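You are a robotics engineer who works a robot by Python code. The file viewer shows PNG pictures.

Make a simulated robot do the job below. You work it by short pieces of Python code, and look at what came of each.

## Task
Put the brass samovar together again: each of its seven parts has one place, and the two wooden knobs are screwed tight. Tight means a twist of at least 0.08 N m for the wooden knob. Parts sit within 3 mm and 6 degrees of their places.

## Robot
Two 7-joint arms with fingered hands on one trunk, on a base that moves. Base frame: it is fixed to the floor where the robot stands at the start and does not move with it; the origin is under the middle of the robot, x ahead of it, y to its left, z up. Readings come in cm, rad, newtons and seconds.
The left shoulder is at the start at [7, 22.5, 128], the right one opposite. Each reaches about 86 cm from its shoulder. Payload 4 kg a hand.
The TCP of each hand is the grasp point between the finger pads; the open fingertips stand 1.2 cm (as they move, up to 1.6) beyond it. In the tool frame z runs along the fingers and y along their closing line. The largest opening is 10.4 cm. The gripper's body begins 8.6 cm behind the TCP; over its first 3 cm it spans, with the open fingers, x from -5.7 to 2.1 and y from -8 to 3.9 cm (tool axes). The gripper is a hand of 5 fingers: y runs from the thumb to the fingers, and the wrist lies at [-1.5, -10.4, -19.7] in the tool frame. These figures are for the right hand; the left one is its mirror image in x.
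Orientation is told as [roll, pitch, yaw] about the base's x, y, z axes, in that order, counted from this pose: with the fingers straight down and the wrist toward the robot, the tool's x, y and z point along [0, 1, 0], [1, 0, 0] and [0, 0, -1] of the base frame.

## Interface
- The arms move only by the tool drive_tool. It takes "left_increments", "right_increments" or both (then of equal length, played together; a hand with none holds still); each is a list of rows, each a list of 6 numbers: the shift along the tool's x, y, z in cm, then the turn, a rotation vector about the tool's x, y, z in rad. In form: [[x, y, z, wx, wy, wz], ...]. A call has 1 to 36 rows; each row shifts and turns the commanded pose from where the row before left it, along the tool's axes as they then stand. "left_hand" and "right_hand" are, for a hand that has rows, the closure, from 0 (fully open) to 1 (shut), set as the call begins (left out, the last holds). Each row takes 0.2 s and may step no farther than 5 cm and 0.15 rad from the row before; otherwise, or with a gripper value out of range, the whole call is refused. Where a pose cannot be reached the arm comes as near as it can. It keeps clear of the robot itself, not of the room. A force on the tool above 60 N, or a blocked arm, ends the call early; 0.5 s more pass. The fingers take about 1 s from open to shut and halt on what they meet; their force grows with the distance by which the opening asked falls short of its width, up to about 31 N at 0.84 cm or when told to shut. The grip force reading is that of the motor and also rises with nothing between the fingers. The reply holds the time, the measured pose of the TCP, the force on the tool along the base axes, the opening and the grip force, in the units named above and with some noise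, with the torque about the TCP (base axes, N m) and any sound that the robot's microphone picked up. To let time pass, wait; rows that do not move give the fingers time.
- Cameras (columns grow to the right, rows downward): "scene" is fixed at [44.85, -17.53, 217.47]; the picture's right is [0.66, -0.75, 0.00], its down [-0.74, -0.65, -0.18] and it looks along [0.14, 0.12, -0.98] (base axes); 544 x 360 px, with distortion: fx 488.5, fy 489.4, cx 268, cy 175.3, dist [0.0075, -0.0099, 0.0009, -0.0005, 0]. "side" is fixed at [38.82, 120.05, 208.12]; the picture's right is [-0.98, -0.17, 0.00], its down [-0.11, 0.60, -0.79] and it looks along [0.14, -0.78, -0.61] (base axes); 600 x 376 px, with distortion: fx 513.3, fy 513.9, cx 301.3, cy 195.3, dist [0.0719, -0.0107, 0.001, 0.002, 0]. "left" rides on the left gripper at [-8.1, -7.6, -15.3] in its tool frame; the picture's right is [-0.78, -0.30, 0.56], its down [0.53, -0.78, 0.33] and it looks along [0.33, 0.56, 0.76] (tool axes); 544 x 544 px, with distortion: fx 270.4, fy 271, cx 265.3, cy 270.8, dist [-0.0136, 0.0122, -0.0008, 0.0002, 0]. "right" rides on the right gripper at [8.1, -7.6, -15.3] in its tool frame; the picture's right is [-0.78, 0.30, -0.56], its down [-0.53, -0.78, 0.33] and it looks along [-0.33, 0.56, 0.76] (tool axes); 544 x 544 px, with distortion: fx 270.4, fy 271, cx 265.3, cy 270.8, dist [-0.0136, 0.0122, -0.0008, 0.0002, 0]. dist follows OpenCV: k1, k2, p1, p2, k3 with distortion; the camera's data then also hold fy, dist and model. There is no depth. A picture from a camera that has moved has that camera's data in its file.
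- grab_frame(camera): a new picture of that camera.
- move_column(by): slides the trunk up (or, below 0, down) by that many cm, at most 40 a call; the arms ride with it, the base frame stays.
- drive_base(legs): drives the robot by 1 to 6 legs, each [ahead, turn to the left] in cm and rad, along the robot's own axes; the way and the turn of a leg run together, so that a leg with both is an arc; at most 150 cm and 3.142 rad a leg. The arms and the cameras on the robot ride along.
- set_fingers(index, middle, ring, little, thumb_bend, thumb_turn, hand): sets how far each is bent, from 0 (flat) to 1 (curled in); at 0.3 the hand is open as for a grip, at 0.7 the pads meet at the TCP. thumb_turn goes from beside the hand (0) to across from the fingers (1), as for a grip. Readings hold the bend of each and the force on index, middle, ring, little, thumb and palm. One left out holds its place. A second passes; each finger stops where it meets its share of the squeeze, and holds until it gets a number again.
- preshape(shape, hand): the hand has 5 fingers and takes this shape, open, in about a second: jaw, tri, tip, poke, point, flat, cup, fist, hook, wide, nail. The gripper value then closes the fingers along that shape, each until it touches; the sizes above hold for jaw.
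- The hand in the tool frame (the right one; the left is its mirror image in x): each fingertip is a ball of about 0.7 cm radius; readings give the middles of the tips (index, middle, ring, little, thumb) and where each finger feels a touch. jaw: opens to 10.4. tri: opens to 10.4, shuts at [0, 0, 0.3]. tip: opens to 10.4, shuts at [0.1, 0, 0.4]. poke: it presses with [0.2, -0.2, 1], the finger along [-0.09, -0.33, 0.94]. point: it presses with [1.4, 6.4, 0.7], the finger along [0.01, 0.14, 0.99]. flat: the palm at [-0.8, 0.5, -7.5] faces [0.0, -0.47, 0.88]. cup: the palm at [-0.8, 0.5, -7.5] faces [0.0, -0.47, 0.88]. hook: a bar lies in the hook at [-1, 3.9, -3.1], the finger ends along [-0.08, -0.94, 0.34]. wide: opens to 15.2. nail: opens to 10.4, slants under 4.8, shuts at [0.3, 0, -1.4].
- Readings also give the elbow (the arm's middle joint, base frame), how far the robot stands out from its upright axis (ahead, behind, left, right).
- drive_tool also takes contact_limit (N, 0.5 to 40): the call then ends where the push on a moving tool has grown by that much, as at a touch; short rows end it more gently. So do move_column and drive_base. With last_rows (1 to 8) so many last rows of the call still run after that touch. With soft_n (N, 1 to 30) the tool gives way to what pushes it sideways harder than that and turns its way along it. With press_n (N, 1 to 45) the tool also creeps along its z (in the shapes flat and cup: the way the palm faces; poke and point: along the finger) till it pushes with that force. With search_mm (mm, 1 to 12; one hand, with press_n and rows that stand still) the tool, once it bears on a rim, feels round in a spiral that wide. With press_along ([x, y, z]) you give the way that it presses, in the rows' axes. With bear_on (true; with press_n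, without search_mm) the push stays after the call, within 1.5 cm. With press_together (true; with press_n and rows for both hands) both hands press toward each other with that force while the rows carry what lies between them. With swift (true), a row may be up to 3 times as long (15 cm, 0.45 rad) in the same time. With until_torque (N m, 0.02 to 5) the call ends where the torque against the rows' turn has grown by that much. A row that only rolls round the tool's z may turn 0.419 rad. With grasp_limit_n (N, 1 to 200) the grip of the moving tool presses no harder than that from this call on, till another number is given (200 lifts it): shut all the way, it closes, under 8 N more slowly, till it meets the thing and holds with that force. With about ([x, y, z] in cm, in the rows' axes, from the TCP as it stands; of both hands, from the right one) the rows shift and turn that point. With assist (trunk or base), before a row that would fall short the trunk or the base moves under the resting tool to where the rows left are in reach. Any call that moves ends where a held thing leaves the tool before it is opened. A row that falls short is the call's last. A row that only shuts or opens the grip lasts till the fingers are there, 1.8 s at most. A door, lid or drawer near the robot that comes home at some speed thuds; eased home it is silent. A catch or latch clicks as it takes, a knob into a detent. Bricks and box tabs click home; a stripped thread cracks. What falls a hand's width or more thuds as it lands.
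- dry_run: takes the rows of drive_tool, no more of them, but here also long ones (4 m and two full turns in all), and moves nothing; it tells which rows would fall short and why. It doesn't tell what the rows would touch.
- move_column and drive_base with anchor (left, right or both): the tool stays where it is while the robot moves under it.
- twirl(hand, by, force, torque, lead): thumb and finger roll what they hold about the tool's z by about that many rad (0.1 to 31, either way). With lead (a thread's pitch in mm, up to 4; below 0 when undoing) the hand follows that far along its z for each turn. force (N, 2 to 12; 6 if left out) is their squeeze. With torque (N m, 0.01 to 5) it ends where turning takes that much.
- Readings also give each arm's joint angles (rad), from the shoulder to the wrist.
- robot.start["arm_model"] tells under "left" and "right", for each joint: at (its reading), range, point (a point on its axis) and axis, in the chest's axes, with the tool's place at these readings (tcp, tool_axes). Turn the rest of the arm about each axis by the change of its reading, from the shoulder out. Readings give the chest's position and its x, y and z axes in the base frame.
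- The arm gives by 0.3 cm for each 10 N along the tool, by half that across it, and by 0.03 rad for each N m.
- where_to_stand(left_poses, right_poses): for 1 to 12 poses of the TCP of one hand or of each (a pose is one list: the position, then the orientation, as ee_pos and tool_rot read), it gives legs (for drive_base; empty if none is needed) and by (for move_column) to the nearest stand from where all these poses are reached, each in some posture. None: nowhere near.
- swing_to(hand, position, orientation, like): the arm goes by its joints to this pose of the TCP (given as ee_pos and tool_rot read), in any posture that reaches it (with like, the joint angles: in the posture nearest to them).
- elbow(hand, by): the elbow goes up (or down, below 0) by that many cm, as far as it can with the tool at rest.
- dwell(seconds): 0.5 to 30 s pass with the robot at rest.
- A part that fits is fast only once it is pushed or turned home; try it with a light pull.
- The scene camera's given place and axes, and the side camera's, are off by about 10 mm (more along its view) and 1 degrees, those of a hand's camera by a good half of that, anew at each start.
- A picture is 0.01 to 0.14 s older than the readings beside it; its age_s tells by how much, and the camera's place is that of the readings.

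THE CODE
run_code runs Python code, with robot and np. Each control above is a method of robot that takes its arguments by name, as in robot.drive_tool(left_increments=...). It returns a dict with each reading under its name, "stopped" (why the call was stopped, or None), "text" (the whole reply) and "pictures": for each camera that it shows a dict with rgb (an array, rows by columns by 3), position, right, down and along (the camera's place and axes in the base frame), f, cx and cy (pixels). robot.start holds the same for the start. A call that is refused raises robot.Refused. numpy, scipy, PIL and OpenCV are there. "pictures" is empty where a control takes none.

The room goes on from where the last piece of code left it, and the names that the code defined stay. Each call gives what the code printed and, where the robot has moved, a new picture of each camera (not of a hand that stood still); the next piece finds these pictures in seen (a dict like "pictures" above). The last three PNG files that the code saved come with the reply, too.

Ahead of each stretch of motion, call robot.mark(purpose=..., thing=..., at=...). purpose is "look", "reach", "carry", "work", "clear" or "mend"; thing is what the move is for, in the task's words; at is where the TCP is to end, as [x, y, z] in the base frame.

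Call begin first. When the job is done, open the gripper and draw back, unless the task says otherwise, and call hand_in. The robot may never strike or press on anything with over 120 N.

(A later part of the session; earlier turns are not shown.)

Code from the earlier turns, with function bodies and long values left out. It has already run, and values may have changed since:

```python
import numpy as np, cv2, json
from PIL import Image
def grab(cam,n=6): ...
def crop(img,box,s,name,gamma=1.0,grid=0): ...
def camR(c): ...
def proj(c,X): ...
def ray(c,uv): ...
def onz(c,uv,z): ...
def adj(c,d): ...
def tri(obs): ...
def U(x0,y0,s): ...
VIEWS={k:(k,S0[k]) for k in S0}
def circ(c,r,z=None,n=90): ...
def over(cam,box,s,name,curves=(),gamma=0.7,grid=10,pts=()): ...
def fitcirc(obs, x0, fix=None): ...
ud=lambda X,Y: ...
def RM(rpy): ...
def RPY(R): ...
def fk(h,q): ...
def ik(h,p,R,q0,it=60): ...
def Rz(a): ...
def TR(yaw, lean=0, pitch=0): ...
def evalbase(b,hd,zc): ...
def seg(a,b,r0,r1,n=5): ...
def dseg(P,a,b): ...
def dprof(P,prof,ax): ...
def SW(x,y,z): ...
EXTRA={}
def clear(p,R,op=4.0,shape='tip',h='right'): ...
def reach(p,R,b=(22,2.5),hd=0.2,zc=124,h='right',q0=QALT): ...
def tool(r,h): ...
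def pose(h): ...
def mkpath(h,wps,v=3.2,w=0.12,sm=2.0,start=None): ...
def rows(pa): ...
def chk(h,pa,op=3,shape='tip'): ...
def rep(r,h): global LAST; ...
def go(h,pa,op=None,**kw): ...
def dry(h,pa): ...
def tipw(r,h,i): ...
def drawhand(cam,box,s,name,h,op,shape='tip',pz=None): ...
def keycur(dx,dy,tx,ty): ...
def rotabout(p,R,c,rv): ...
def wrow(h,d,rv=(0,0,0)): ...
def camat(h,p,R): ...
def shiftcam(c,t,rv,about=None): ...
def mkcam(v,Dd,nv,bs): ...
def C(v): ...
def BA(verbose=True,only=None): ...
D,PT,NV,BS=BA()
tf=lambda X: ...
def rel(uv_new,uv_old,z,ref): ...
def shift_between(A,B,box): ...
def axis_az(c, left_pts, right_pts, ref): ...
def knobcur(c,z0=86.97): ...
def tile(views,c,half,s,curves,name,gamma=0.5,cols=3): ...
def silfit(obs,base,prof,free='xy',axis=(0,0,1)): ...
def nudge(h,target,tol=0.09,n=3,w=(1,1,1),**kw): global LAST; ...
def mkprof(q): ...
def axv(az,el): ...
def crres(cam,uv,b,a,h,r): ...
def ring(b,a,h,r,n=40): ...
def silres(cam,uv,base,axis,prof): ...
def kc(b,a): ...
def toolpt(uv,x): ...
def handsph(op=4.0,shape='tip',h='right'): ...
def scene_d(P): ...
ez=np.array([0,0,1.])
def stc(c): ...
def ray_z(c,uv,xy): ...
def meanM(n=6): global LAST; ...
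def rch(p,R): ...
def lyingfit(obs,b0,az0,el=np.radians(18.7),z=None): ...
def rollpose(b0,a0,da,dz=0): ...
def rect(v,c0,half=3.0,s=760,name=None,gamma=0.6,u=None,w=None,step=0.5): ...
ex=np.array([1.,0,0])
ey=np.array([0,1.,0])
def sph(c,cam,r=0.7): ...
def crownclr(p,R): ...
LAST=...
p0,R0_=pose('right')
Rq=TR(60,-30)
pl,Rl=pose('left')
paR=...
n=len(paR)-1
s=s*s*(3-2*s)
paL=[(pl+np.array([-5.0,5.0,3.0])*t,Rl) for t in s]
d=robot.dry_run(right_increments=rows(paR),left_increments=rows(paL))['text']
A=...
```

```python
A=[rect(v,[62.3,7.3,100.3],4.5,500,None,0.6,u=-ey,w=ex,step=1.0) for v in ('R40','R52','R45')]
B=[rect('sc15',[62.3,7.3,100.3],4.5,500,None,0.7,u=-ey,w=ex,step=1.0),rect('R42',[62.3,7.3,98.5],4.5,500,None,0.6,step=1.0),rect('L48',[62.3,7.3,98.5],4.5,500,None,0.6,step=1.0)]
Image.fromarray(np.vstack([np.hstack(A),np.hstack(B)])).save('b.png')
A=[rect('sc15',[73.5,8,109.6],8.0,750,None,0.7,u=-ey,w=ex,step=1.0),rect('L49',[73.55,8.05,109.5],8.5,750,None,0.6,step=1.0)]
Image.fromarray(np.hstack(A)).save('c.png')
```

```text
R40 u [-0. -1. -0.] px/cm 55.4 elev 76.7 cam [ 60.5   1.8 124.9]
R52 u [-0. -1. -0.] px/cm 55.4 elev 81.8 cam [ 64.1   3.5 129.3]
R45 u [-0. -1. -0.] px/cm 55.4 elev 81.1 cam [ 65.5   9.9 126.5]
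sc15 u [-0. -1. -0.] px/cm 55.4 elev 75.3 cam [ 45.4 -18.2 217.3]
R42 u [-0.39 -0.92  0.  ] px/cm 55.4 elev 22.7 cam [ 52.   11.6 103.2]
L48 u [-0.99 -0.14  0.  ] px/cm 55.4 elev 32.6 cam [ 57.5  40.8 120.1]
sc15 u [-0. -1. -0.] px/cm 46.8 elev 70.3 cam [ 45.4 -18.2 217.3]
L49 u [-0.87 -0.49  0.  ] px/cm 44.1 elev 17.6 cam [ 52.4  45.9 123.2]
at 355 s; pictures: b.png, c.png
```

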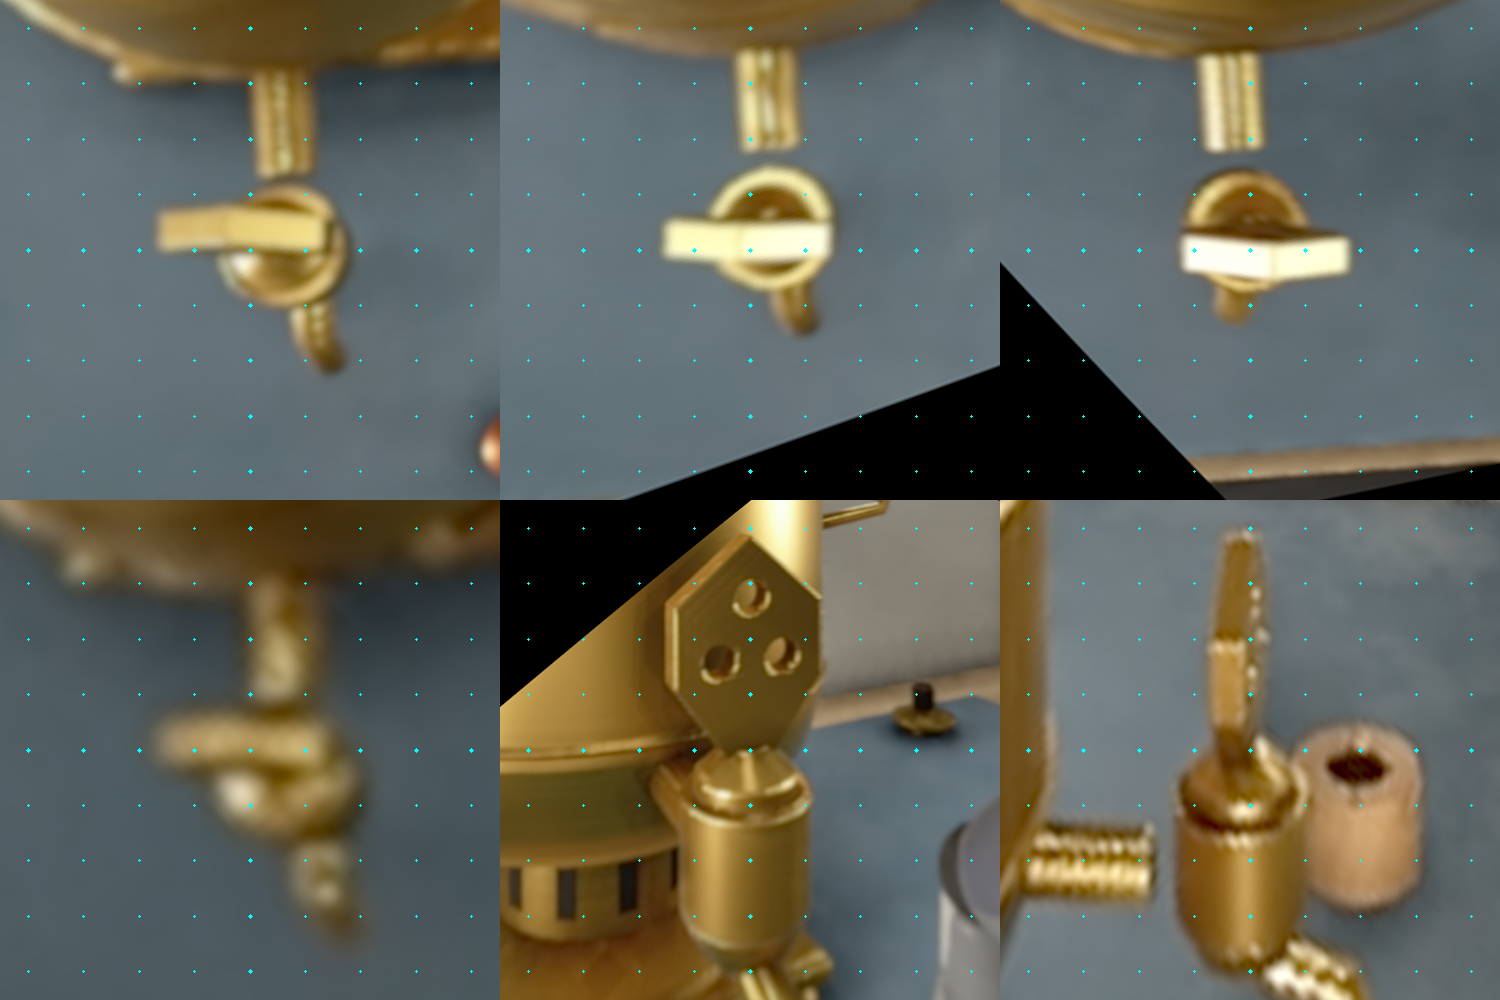

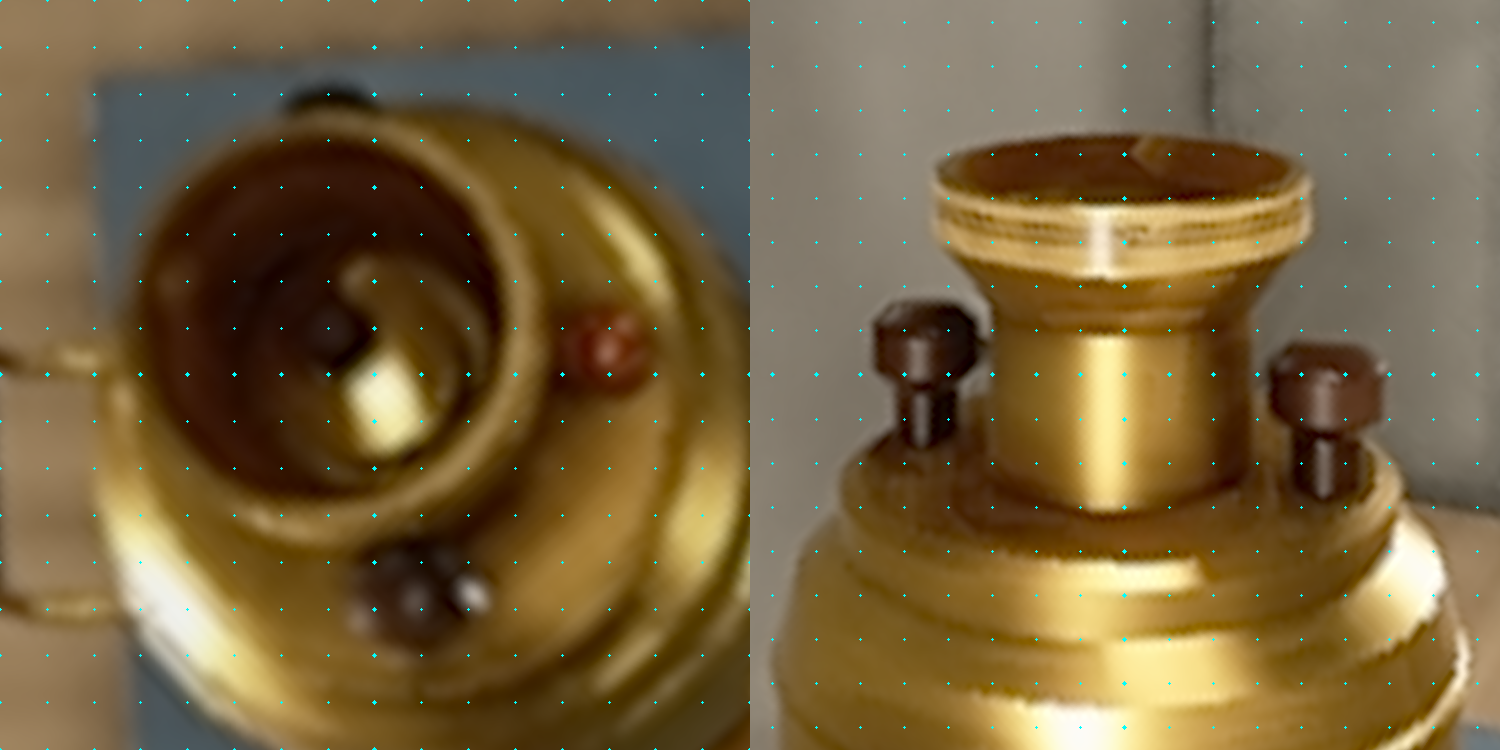

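```python
c=C('R65'); cp=c['position']; print(cp)
A=[rect('R65',[62.3,7.3,98.0],4.0,750,None,0.6,u=-ey,w=ez,step=0.5),rect('R65',[68.8,7.3,109.0],4.0,750,None,0.5,u=-ey,w=ez,step=0.5)]
Image.fromarray(np.hstack(A)).save('b.png')
rect('R65',[73.55,8.0,102.0],13.0,1040,'c.png',0.6,u=-ey,w=ez,step=1.0);
```

```text
[ 49.76340851   4.49328728 119.23738739]
R65 u [-0. -1. -0.] px/cm 93.6 elev 58.8 cam [ 49.8   4.5 119.2]
R65 u [-0. -1. -0.] px/cm 93.6 elev 28.0 cam [ 49.8   4.5 119.2]
R65 u [-0. -1. -0.] px/cm 40.0 elev 35.6 cam [ 49.8   4.5 119.2]
at 355 s; pictures: b.png, c.png
```

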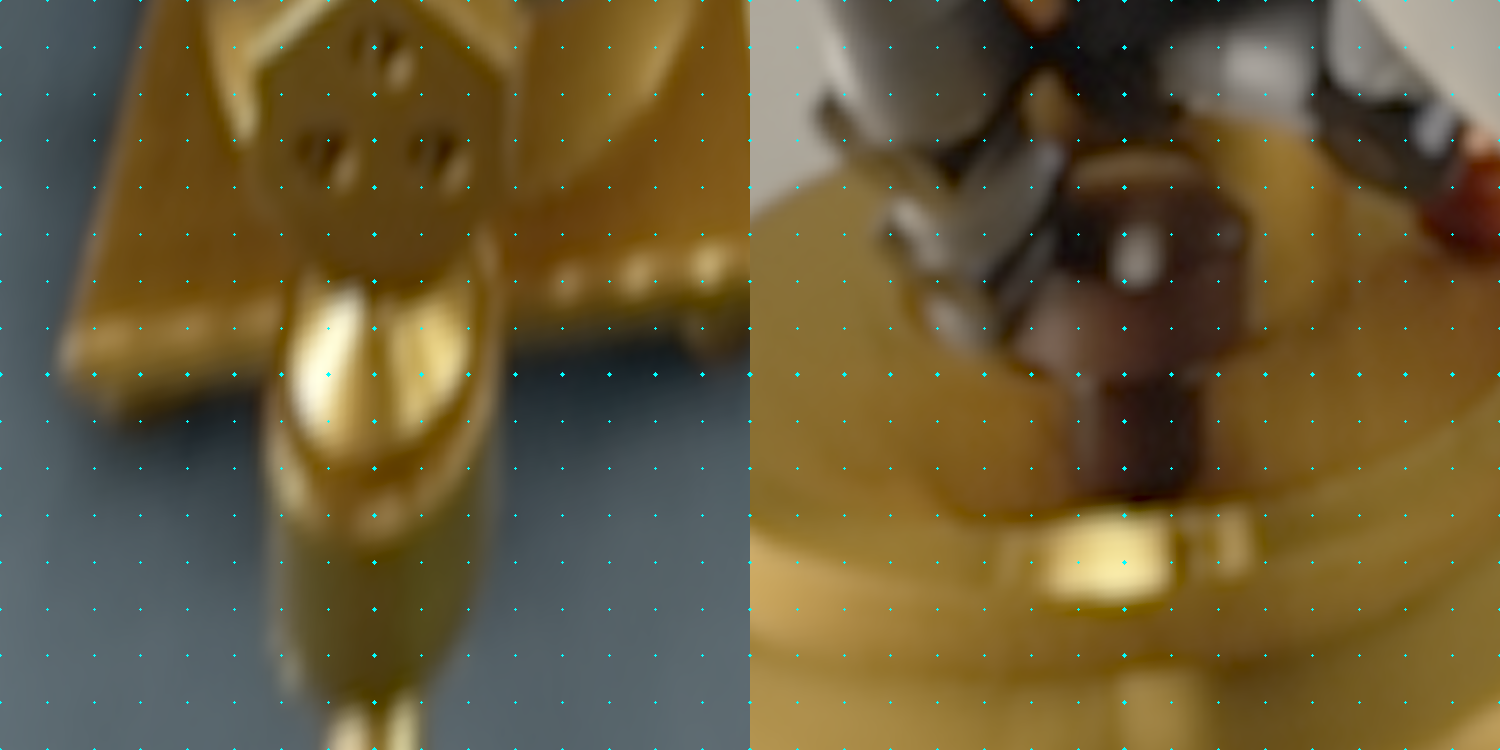

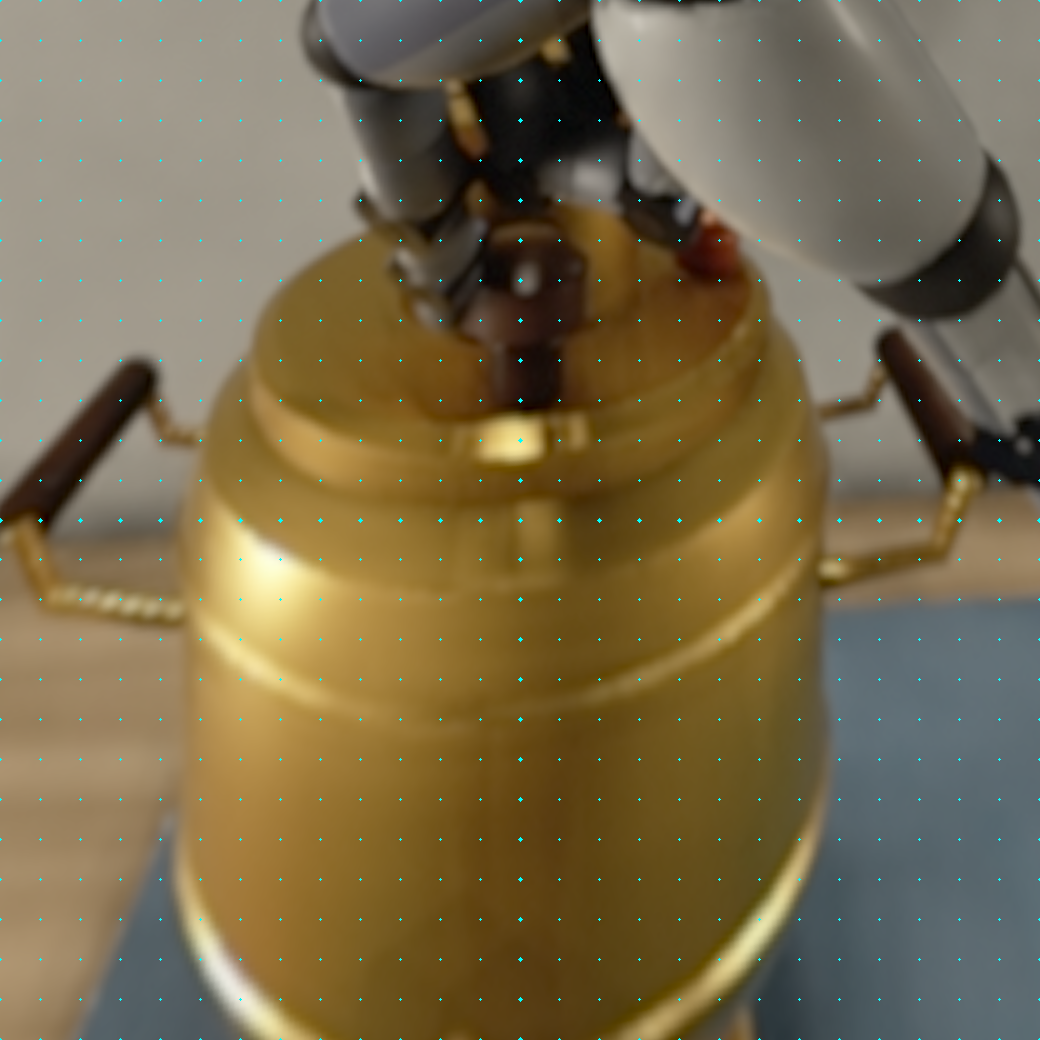

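Request:
hand_in()

```text
Handed in.
```

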